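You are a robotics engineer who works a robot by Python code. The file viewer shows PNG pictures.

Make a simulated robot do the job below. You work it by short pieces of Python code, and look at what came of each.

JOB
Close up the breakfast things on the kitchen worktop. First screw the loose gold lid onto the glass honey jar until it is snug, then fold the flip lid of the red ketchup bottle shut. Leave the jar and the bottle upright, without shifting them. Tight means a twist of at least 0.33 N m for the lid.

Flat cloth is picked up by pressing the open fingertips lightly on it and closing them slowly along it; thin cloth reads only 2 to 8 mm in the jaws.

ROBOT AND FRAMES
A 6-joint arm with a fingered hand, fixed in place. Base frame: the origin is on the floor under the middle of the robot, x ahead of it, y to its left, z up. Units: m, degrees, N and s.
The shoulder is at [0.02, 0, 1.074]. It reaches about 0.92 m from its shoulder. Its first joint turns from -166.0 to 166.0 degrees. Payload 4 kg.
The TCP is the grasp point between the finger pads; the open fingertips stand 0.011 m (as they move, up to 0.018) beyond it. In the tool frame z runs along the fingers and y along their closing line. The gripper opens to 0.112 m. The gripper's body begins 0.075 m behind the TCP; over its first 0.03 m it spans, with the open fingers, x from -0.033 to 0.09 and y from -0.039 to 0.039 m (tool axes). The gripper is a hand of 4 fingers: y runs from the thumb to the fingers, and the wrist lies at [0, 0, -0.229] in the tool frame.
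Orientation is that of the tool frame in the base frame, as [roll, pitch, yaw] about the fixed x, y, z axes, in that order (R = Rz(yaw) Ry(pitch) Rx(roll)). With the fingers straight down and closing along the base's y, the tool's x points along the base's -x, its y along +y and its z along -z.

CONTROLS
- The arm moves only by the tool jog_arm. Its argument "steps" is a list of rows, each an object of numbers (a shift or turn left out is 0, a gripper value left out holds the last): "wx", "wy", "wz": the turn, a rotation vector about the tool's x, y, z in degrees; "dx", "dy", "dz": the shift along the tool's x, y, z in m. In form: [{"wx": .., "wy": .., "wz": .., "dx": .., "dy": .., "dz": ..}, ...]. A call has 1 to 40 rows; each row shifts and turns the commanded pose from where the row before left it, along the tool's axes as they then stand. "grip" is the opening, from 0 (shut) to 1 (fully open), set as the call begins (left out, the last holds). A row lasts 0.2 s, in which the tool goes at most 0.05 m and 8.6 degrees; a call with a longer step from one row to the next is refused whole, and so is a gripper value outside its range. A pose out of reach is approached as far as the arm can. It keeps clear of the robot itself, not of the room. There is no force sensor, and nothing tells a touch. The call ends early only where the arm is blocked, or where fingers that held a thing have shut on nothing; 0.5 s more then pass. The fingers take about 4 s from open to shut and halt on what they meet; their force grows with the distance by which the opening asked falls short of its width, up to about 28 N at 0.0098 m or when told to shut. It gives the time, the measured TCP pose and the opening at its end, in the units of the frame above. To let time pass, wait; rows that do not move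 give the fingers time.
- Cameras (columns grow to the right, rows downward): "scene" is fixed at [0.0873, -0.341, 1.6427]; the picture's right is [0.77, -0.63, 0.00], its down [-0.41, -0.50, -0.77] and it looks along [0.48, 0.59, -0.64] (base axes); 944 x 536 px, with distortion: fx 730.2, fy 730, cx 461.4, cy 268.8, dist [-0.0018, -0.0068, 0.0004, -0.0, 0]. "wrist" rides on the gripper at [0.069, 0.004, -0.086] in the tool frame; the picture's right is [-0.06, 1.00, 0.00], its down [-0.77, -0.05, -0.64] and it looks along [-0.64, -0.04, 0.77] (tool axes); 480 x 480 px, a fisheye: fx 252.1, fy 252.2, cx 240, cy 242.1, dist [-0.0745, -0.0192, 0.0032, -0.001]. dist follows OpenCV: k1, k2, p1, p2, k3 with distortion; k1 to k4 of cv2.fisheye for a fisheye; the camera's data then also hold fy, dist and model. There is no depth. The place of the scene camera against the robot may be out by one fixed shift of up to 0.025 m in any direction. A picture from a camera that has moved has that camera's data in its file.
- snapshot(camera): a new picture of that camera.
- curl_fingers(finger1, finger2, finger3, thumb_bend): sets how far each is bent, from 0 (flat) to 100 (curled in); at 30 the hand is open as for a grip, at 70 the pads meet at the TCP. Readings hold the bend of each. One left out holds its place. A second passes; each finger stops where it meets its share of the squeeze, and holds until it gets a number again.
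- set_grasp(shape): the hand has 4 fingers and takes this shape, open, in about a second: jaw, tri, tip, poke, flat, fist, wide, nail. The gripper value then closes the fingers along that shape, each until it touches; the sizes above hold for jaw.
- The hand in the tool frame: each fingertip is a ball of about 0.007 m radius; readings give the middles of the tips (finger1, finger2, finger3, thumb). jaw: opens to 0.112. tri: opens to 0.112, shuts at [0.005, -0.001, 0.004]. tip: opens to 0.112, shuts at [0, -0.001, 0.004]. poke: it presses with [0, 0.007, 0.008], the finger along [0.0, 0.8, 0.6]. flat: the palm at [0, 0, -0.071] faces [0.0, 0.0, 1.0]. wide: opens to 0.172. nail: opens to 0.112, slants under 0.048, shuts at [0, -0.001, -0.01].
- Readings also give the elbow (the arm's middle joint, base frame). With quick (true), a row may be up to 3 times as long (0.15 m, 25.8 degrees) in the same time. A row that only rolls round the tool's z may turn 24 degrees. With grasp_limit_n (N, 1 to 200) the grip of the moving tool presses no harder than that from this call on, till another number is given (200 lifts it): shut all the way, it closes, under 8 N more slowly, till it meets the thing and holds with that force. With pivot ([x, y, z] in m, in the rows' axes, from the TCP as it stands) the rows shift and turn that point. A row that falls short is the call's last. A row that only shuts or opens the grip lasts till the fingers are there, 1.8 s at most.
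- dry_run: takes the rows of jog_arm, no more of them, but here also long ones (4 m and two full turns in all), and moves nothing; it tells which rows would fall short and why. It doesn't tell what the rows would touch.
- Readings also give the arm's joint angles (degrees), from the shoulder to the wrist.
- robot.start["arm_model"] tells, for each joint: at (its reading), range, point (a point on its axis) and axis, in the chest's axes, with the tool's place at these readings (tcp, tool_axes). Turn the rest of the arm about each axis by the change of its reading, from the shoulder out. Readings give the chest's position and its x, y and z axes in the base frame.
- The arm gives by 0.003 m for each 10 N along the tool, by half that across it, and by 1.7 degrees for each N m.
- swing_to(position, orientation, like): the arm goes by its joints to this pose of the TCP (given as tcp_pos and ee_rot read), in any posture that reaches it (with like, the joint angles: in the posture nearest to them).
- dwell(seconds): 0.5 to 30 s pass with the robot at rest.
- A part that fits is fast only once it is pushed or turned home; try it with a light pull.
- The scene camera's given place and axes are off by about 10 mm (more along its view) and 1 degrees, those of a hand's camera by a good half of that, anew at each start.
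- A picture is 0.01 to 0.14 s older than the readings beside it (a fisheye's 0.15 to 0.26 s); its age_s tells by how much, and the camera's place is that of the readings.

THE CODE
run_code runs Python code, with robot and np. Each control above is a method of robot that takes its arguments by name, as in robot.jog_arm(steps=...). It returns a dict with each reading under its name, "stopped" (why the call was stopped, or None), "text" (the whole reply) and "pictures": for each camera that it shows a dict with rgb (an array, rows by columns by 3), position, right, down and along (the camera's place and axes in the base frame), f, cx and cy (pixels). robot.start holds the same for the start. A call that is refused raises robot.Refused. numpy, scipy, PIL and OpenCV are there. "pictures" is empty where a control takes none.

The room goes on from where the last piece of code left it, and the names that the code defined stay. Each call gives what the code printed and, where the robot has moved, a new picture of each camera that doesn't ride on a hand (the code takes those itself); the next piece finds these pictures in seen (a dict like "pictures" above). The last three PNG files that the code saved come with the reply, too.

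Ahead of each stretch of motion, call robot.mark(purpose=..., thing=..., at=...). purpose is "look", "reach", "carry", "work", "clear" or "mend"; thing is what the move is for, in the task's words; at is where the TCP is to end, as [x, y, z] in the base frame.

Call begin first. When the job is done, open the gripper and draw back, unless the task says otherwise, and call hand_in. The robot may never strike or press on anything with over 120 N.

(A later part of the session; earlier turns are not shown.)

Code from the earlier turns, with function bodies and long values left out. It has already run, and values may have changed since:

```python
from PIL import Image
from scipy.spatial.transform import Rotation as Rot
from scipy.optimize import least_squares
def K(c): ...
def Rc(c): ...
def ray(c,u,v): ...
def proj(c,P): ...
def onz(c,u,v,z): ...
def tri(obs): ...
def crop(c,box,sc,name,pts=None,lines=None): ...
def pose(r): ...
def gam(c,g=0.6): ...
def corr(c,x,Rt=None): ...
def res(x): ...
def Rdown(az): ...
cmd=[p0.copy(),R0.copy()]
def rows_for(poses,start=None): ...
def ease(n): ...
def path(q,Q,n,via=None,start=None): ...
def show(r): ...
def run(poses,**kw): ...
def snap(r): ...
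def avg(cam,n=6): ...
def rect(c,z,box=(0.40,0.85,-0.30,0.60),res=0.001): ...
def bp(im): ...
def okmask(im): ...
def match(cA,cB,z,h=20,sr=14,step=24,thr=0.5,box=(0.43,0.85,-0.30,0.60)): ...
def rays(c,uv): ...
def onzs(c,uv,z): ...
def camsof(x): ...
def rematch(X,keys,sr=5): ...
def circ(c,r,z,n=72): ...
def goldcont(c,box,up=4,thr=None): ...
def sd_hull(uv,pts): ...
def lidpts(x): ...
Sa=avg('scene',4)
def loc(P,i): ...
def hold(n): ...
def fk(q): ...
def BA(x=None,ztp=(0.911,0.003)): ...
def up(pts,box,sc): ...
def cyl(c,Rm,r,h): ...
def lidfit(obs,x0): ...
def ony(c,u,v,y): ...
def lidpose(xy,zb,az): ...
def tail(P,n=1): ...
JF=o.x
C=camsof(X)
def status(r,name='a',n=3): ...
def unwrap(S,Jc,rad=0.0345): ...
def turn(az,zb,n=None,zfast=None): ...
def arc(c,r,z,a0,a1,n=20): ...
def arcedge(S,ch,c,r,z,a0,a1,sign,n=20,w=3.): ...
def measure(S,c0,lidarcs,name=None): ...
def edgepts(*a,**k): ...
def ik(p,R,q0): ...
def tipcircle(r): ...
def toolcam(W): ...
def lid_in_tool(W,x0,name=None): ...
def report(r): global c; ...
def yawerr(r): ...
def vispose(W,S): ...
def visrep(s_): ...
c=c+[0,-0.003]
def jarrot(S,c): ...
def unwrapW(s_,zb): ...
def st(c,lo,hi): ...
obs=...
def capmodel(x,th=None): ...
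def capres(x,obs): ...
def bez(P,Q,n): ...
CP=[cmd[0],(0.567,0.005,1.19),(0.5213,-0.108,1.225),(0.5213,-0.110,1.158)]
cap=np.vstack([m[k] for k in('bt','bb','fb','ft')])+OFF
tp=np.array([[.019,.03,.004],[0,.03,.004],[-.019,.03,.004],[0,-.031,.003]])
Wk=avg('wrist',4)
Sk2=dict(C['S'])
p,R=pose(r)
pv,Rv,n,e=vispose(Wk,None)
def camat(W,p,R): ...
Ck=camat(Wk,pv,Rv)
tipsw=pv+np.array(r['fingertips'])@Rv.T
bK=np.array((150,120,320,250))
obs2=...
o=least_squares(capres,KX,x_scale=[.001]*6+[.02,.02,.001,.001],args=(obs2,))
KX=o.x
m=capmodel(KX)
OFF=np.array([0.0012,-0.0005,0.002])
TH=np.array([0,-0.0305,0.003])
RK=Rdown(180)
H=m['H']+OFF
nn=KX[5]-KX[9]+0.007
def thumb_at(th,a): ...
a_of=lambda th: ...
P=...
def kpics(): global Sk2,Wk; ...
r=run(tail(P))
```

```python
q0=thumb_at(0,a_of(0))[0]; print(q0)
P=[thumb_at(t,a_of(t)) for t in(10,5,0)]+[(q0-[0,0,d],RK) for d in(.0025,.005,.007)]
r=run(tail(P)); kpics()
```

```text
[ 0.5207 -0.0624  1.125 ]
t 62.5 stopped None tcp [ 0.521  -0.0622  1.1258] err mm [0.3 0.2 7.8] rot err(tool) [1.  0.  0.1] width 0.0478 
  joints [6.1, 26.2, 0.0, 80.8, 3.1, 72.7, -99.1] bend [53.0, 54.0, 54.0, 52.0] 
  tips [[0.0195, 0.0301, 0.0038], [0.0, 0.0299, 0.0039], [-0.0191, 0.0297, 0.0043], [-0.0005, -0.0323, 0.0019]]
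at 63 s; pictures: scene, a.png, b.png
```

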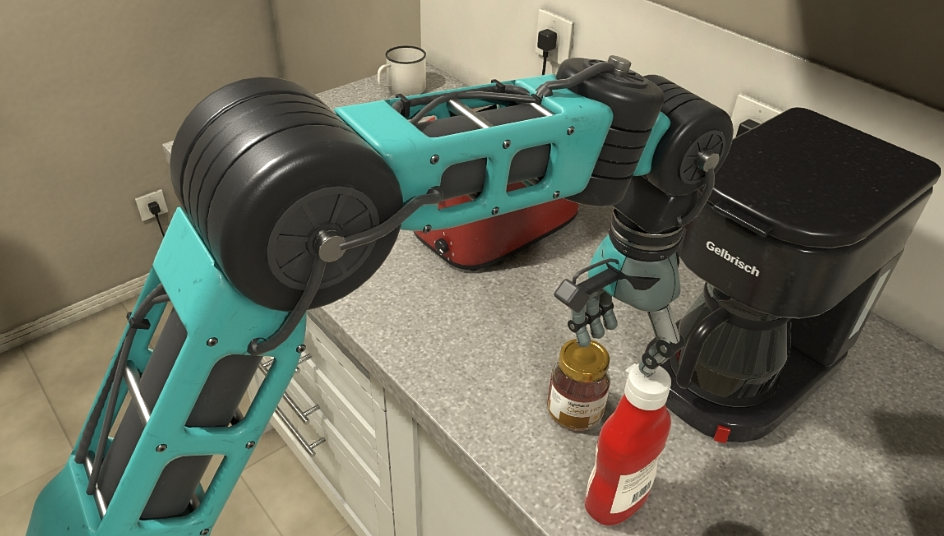

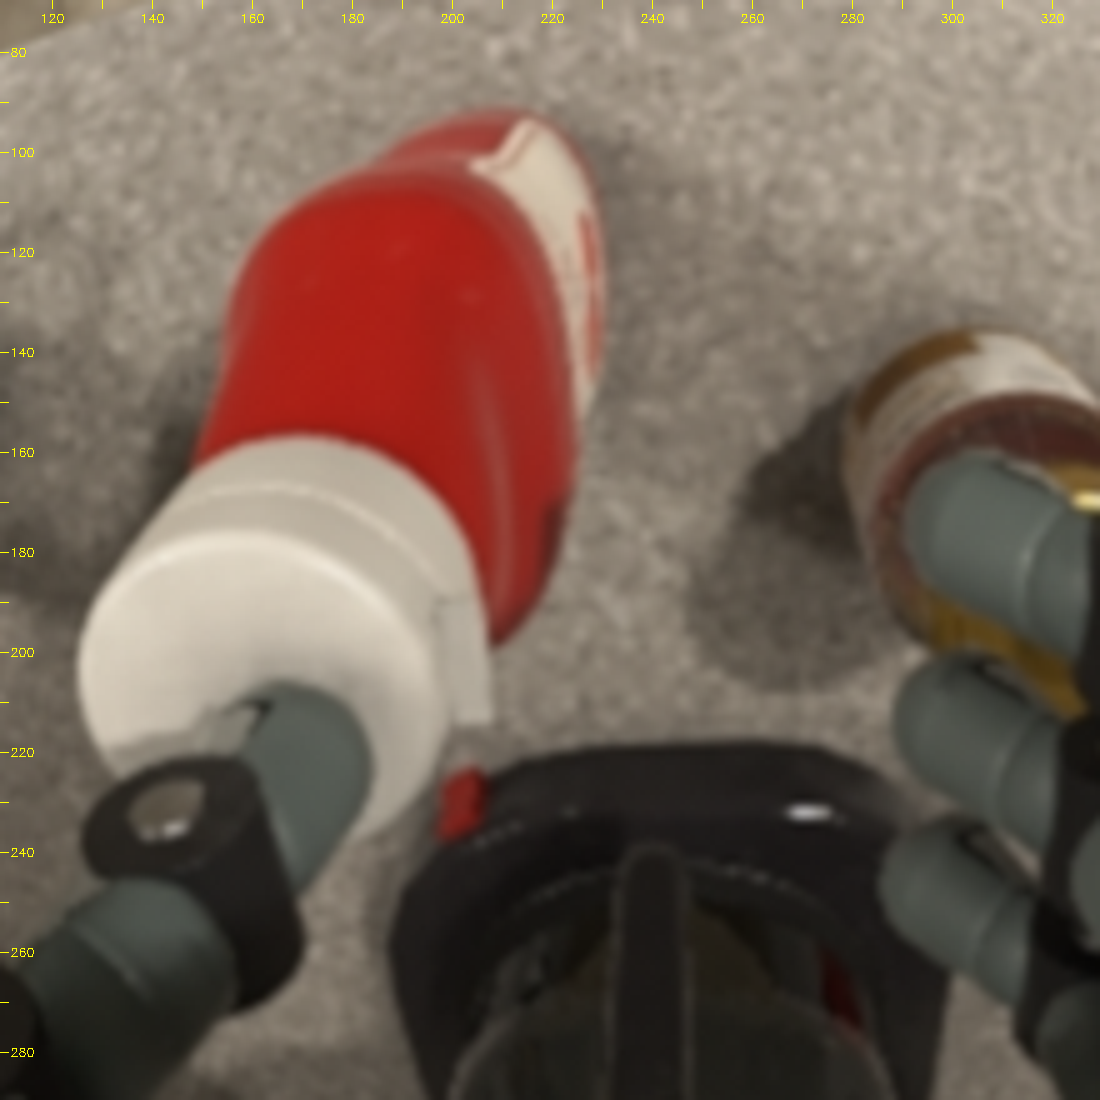

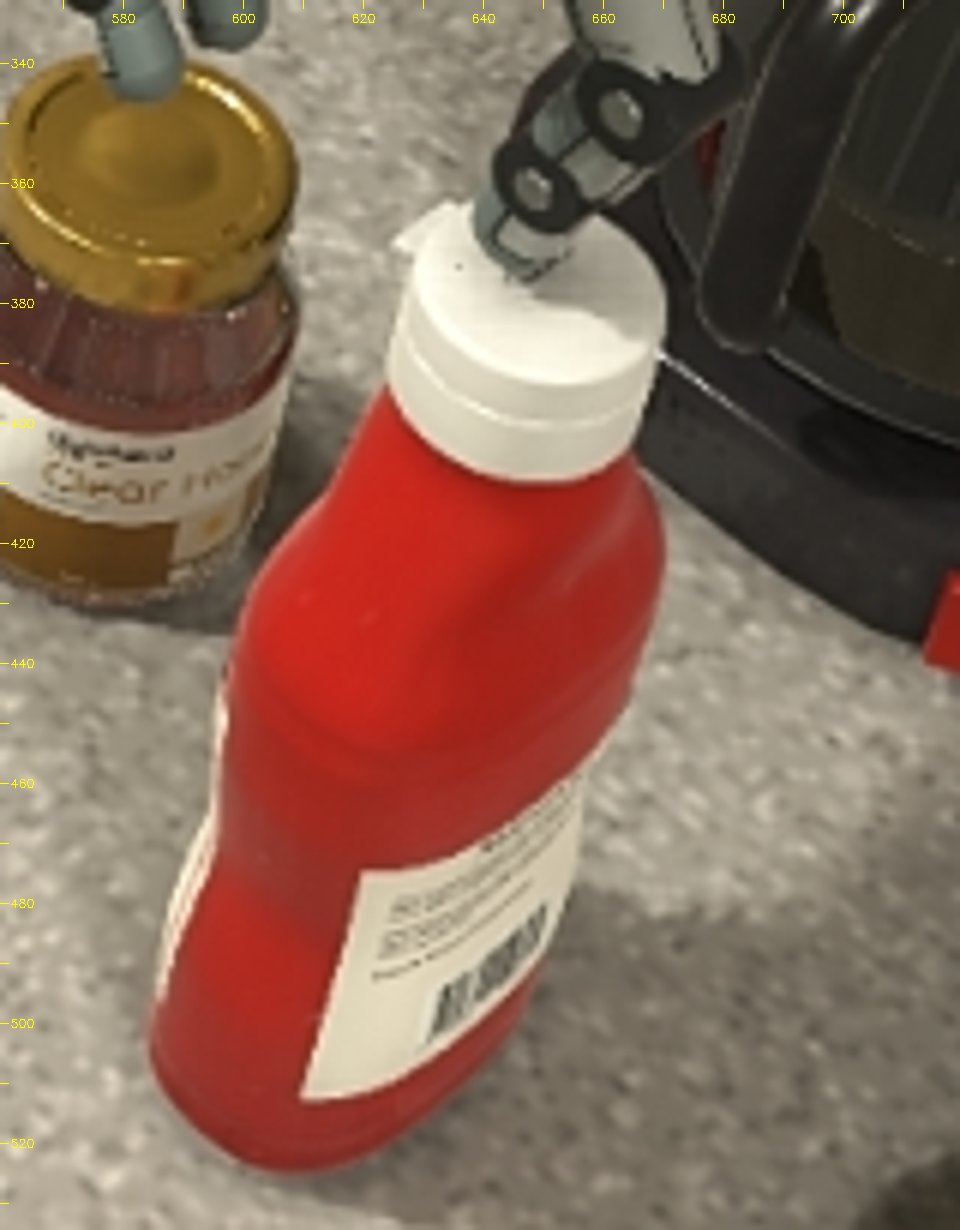

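```python
Sp=Sk2
robot.mark(purpose='clear',thing='flip lid of the ketchup bottle',at=[0.44,-0.02,1.26])
r=run(tail([(q0+[0,0,d],RK) for d in(-.003,.002,.010,.022)])); kpics()
a=[]
for S_ in(Sp,Sk2):
    crop(st(S_,100,255),(615,350,680,415),12,'c.png',lines=[proj(C['S'],capmodel(KX,0)[k][::4]) for k in('ft',)]); a.append(np.array(Image.open('c.png')))
Image.fromarray(np.hstack(a)).save('c.png')
```

```text
t 63.8 stopped None tcp [ 0.5195 -0.0618  1.148 ] err mm [-1.2  0.6  1. ] rot err(tool) [ 0.3  0.1 -0.1] width 0.0469 
  joints [6.8, 25.7, 0.0, 77.3, 0.9, 77.0, -97.8] bend [53.0, 54.0, 54.0, 53.0] 
  tips [[0.0195, 0.0301, 0.0038], [0.0, 0.0299, 0.0039], [-0.0191, 0.0297, 0.0043], [-0.0002, -0.0313, 0.0034]]
at 64 s; pictures: scene, a.png, b.png, c.png
```

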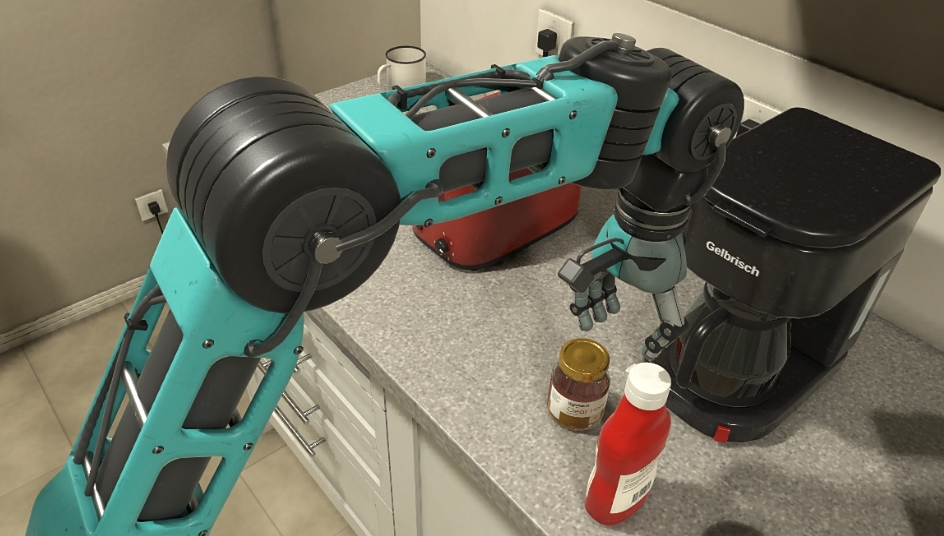

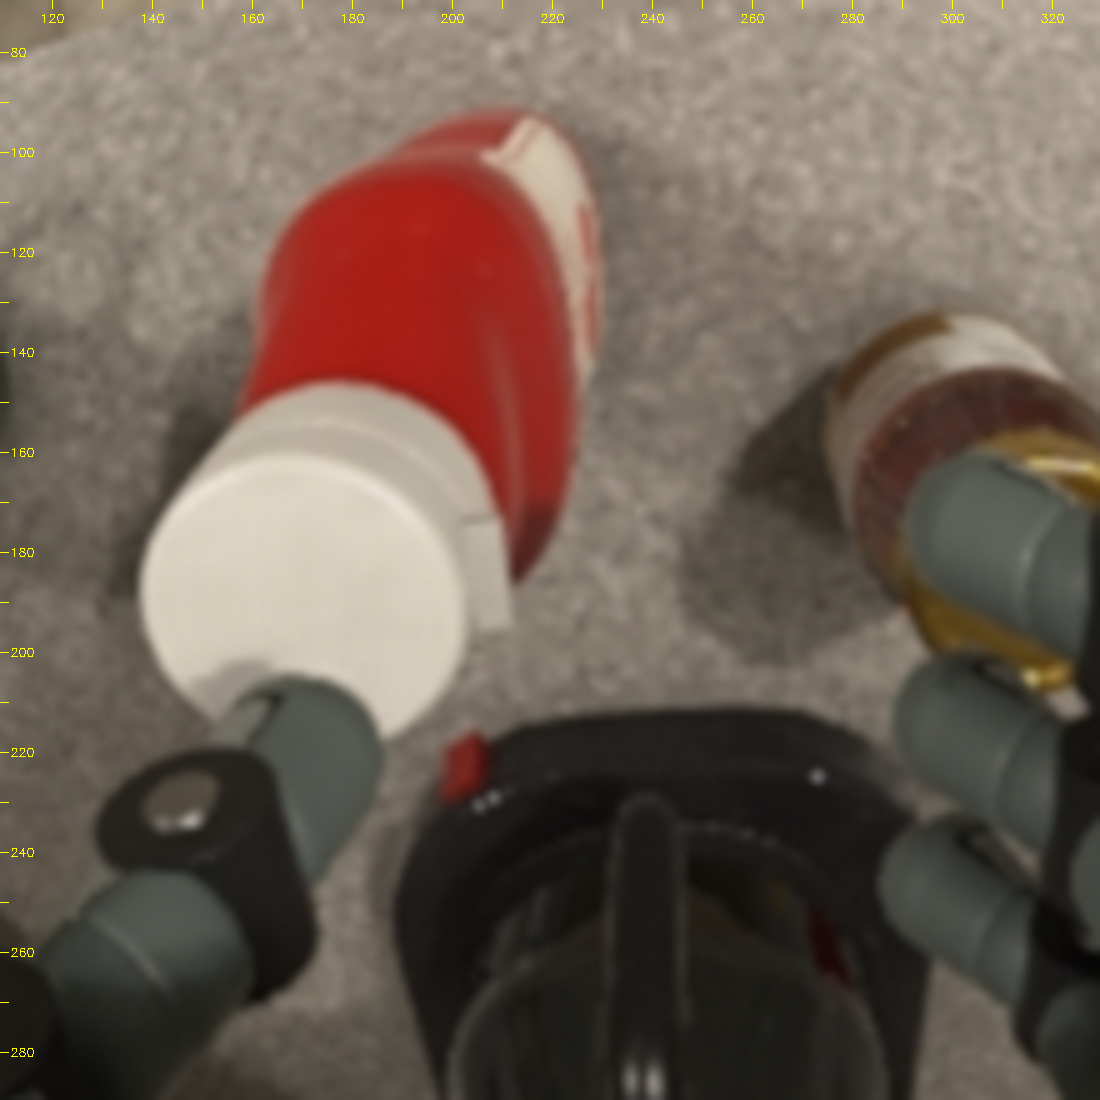

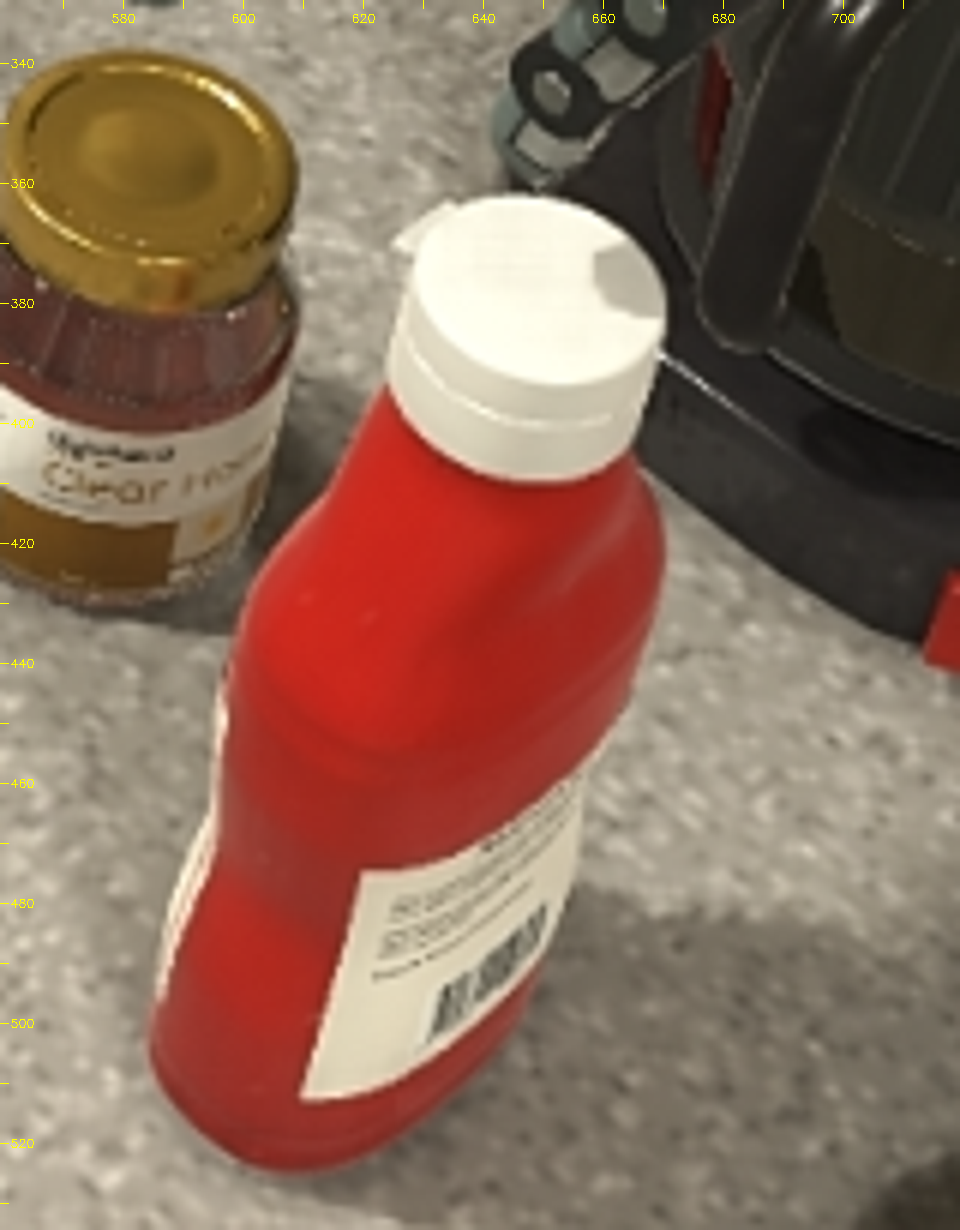

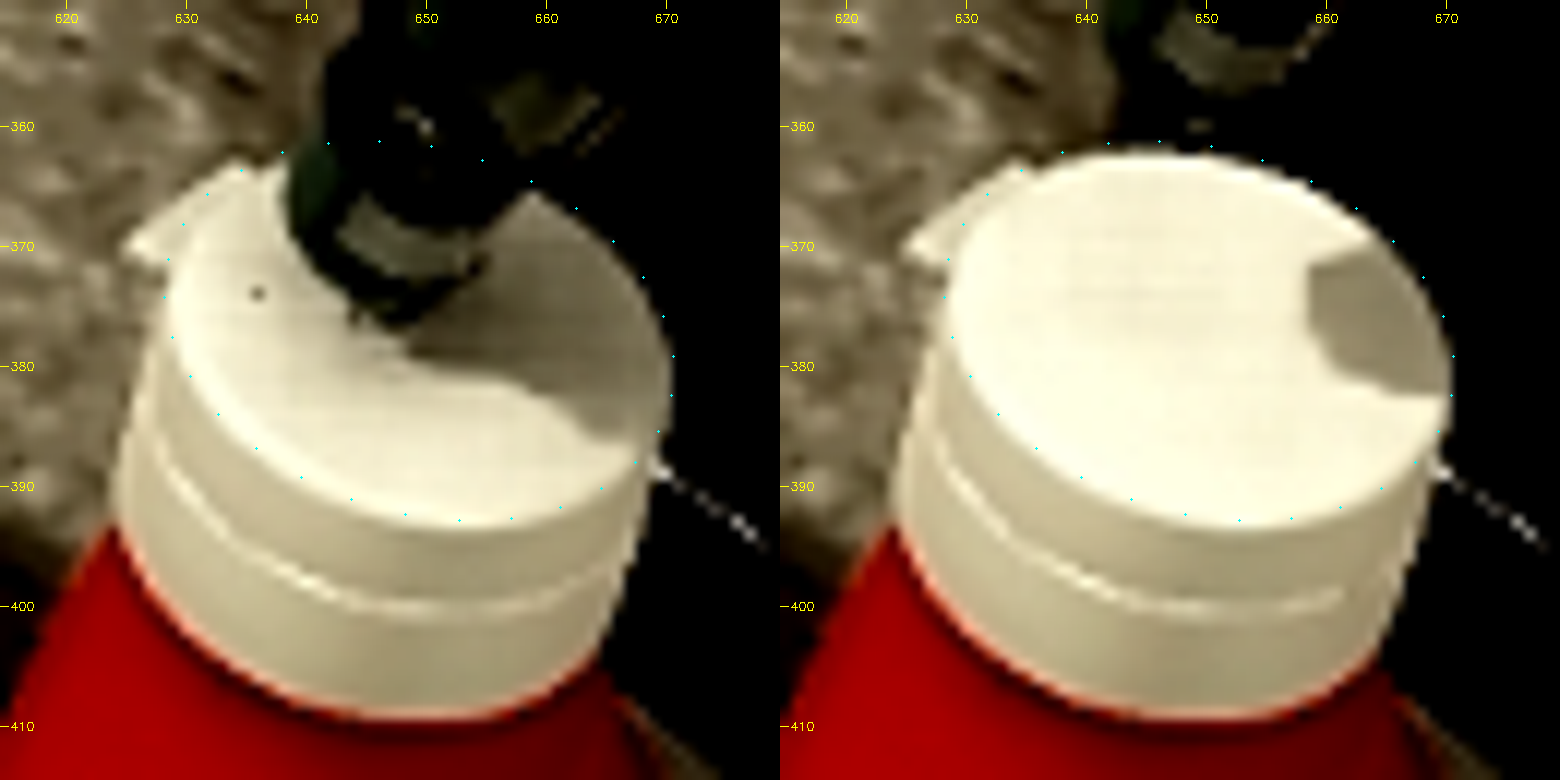

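```python
r=run(path([0.43,-0.02,1.26],RK,9,via=[0.51,-0.057,1.225]),grip=1.0)
Sf=dict(C['S']); Sf['rgb']=avg('scene',4)['rgb']
c,z=measure(Sf,c,[(-20,40),(40,100)]); jarrot(Sf,c); print('jar shift mm',(c-JF[:2])*1e3)
a=[]
for S_ in(Sa,Sf):
    crop(S_,(530,320,750,536),4,'c.png'); a.append(np.array(Image.open('c.png')))
Image.fromarray(np.hstack(a)).save('c.png')
```

```text
t 65.9 stopped None tcp [ 0.4263 -0.0191  1.2617] err mm [-3.7  0.9  1.7] rot err(tool) [ 0.1 -0.  -0.1] width 0.1119 
  joints [1.9, 10.4, 0.0, 79.0, 4.1, 90.5, -96.1] bend [30.0, 30.0, 30.0, 30.0] 
  tips [[0.0184, 0.0623, 0.0034], [0.0003, 0.0621, 0.0046], [-0.0191, 0.0634, 0.0053], [-0.0002, -0.0633, 0.003]]
  jar xy [0.5756 0.018 ] lid bottom z [0.9945] 0.14 0.11
  jar turned (ccw +) 10.5 deg, score 0.97
jar shift mm [0.8456 1.0631]
at 66 s; pictures: scene, c.png
```

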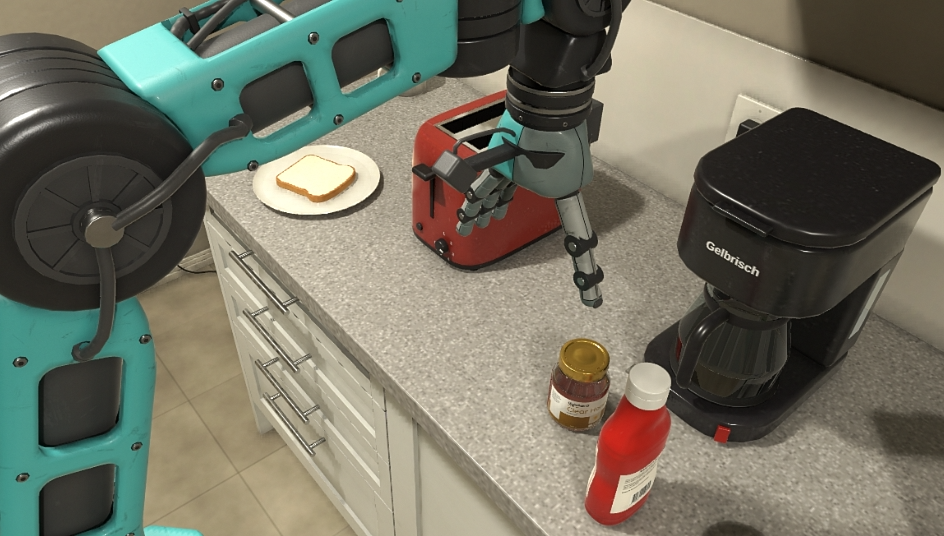

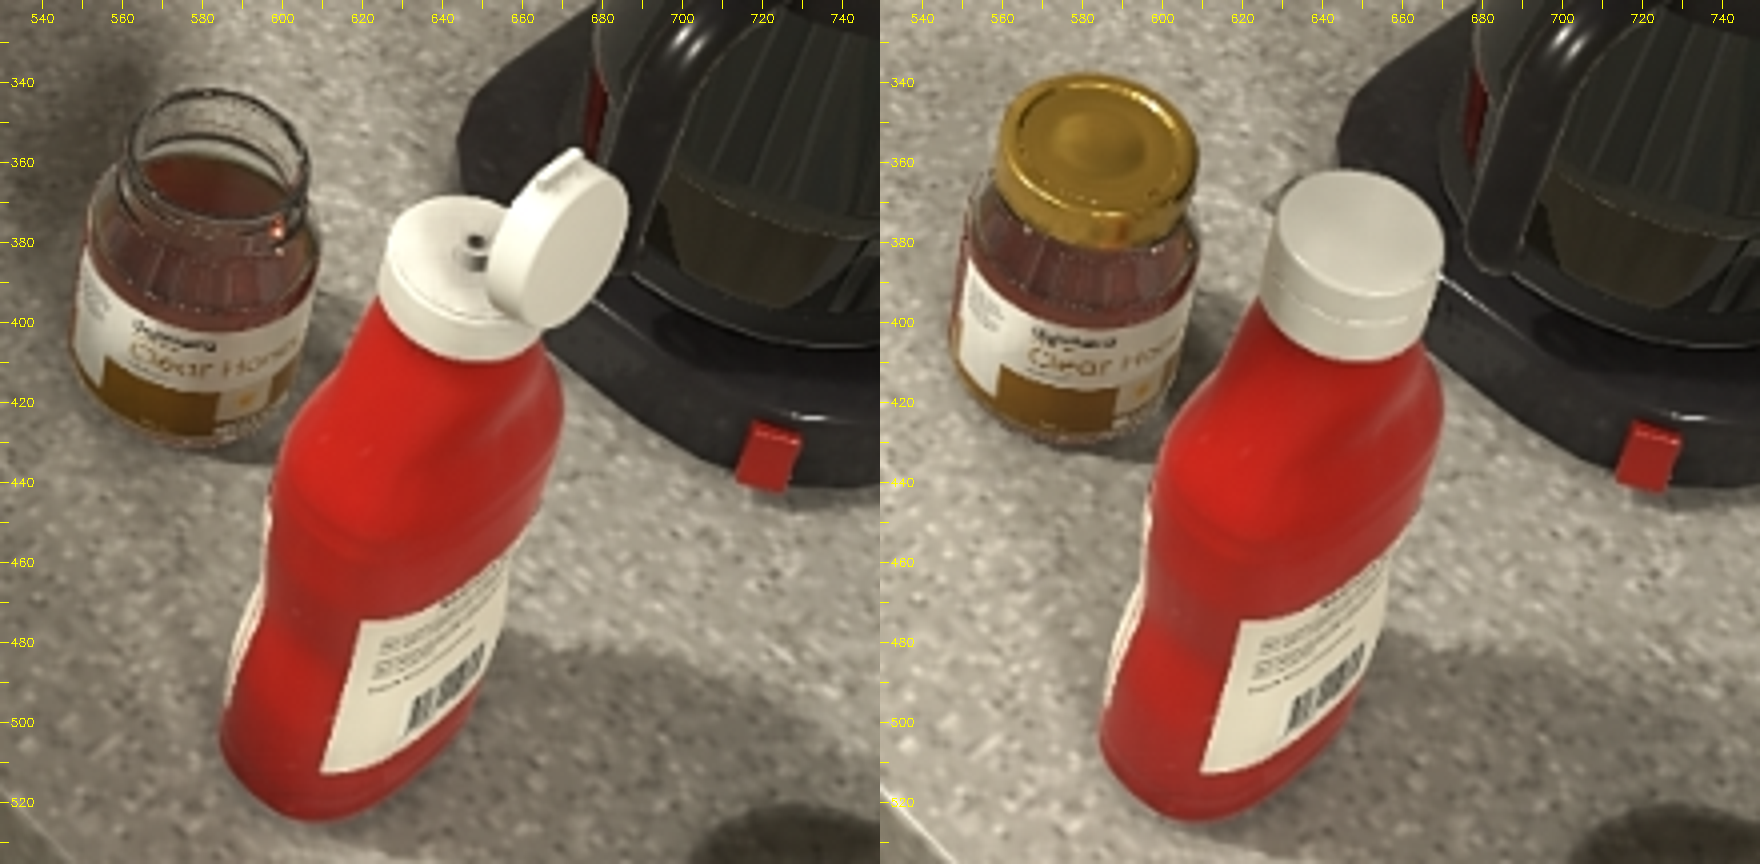

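Request:
hand_in()

```text
Handed in.
```

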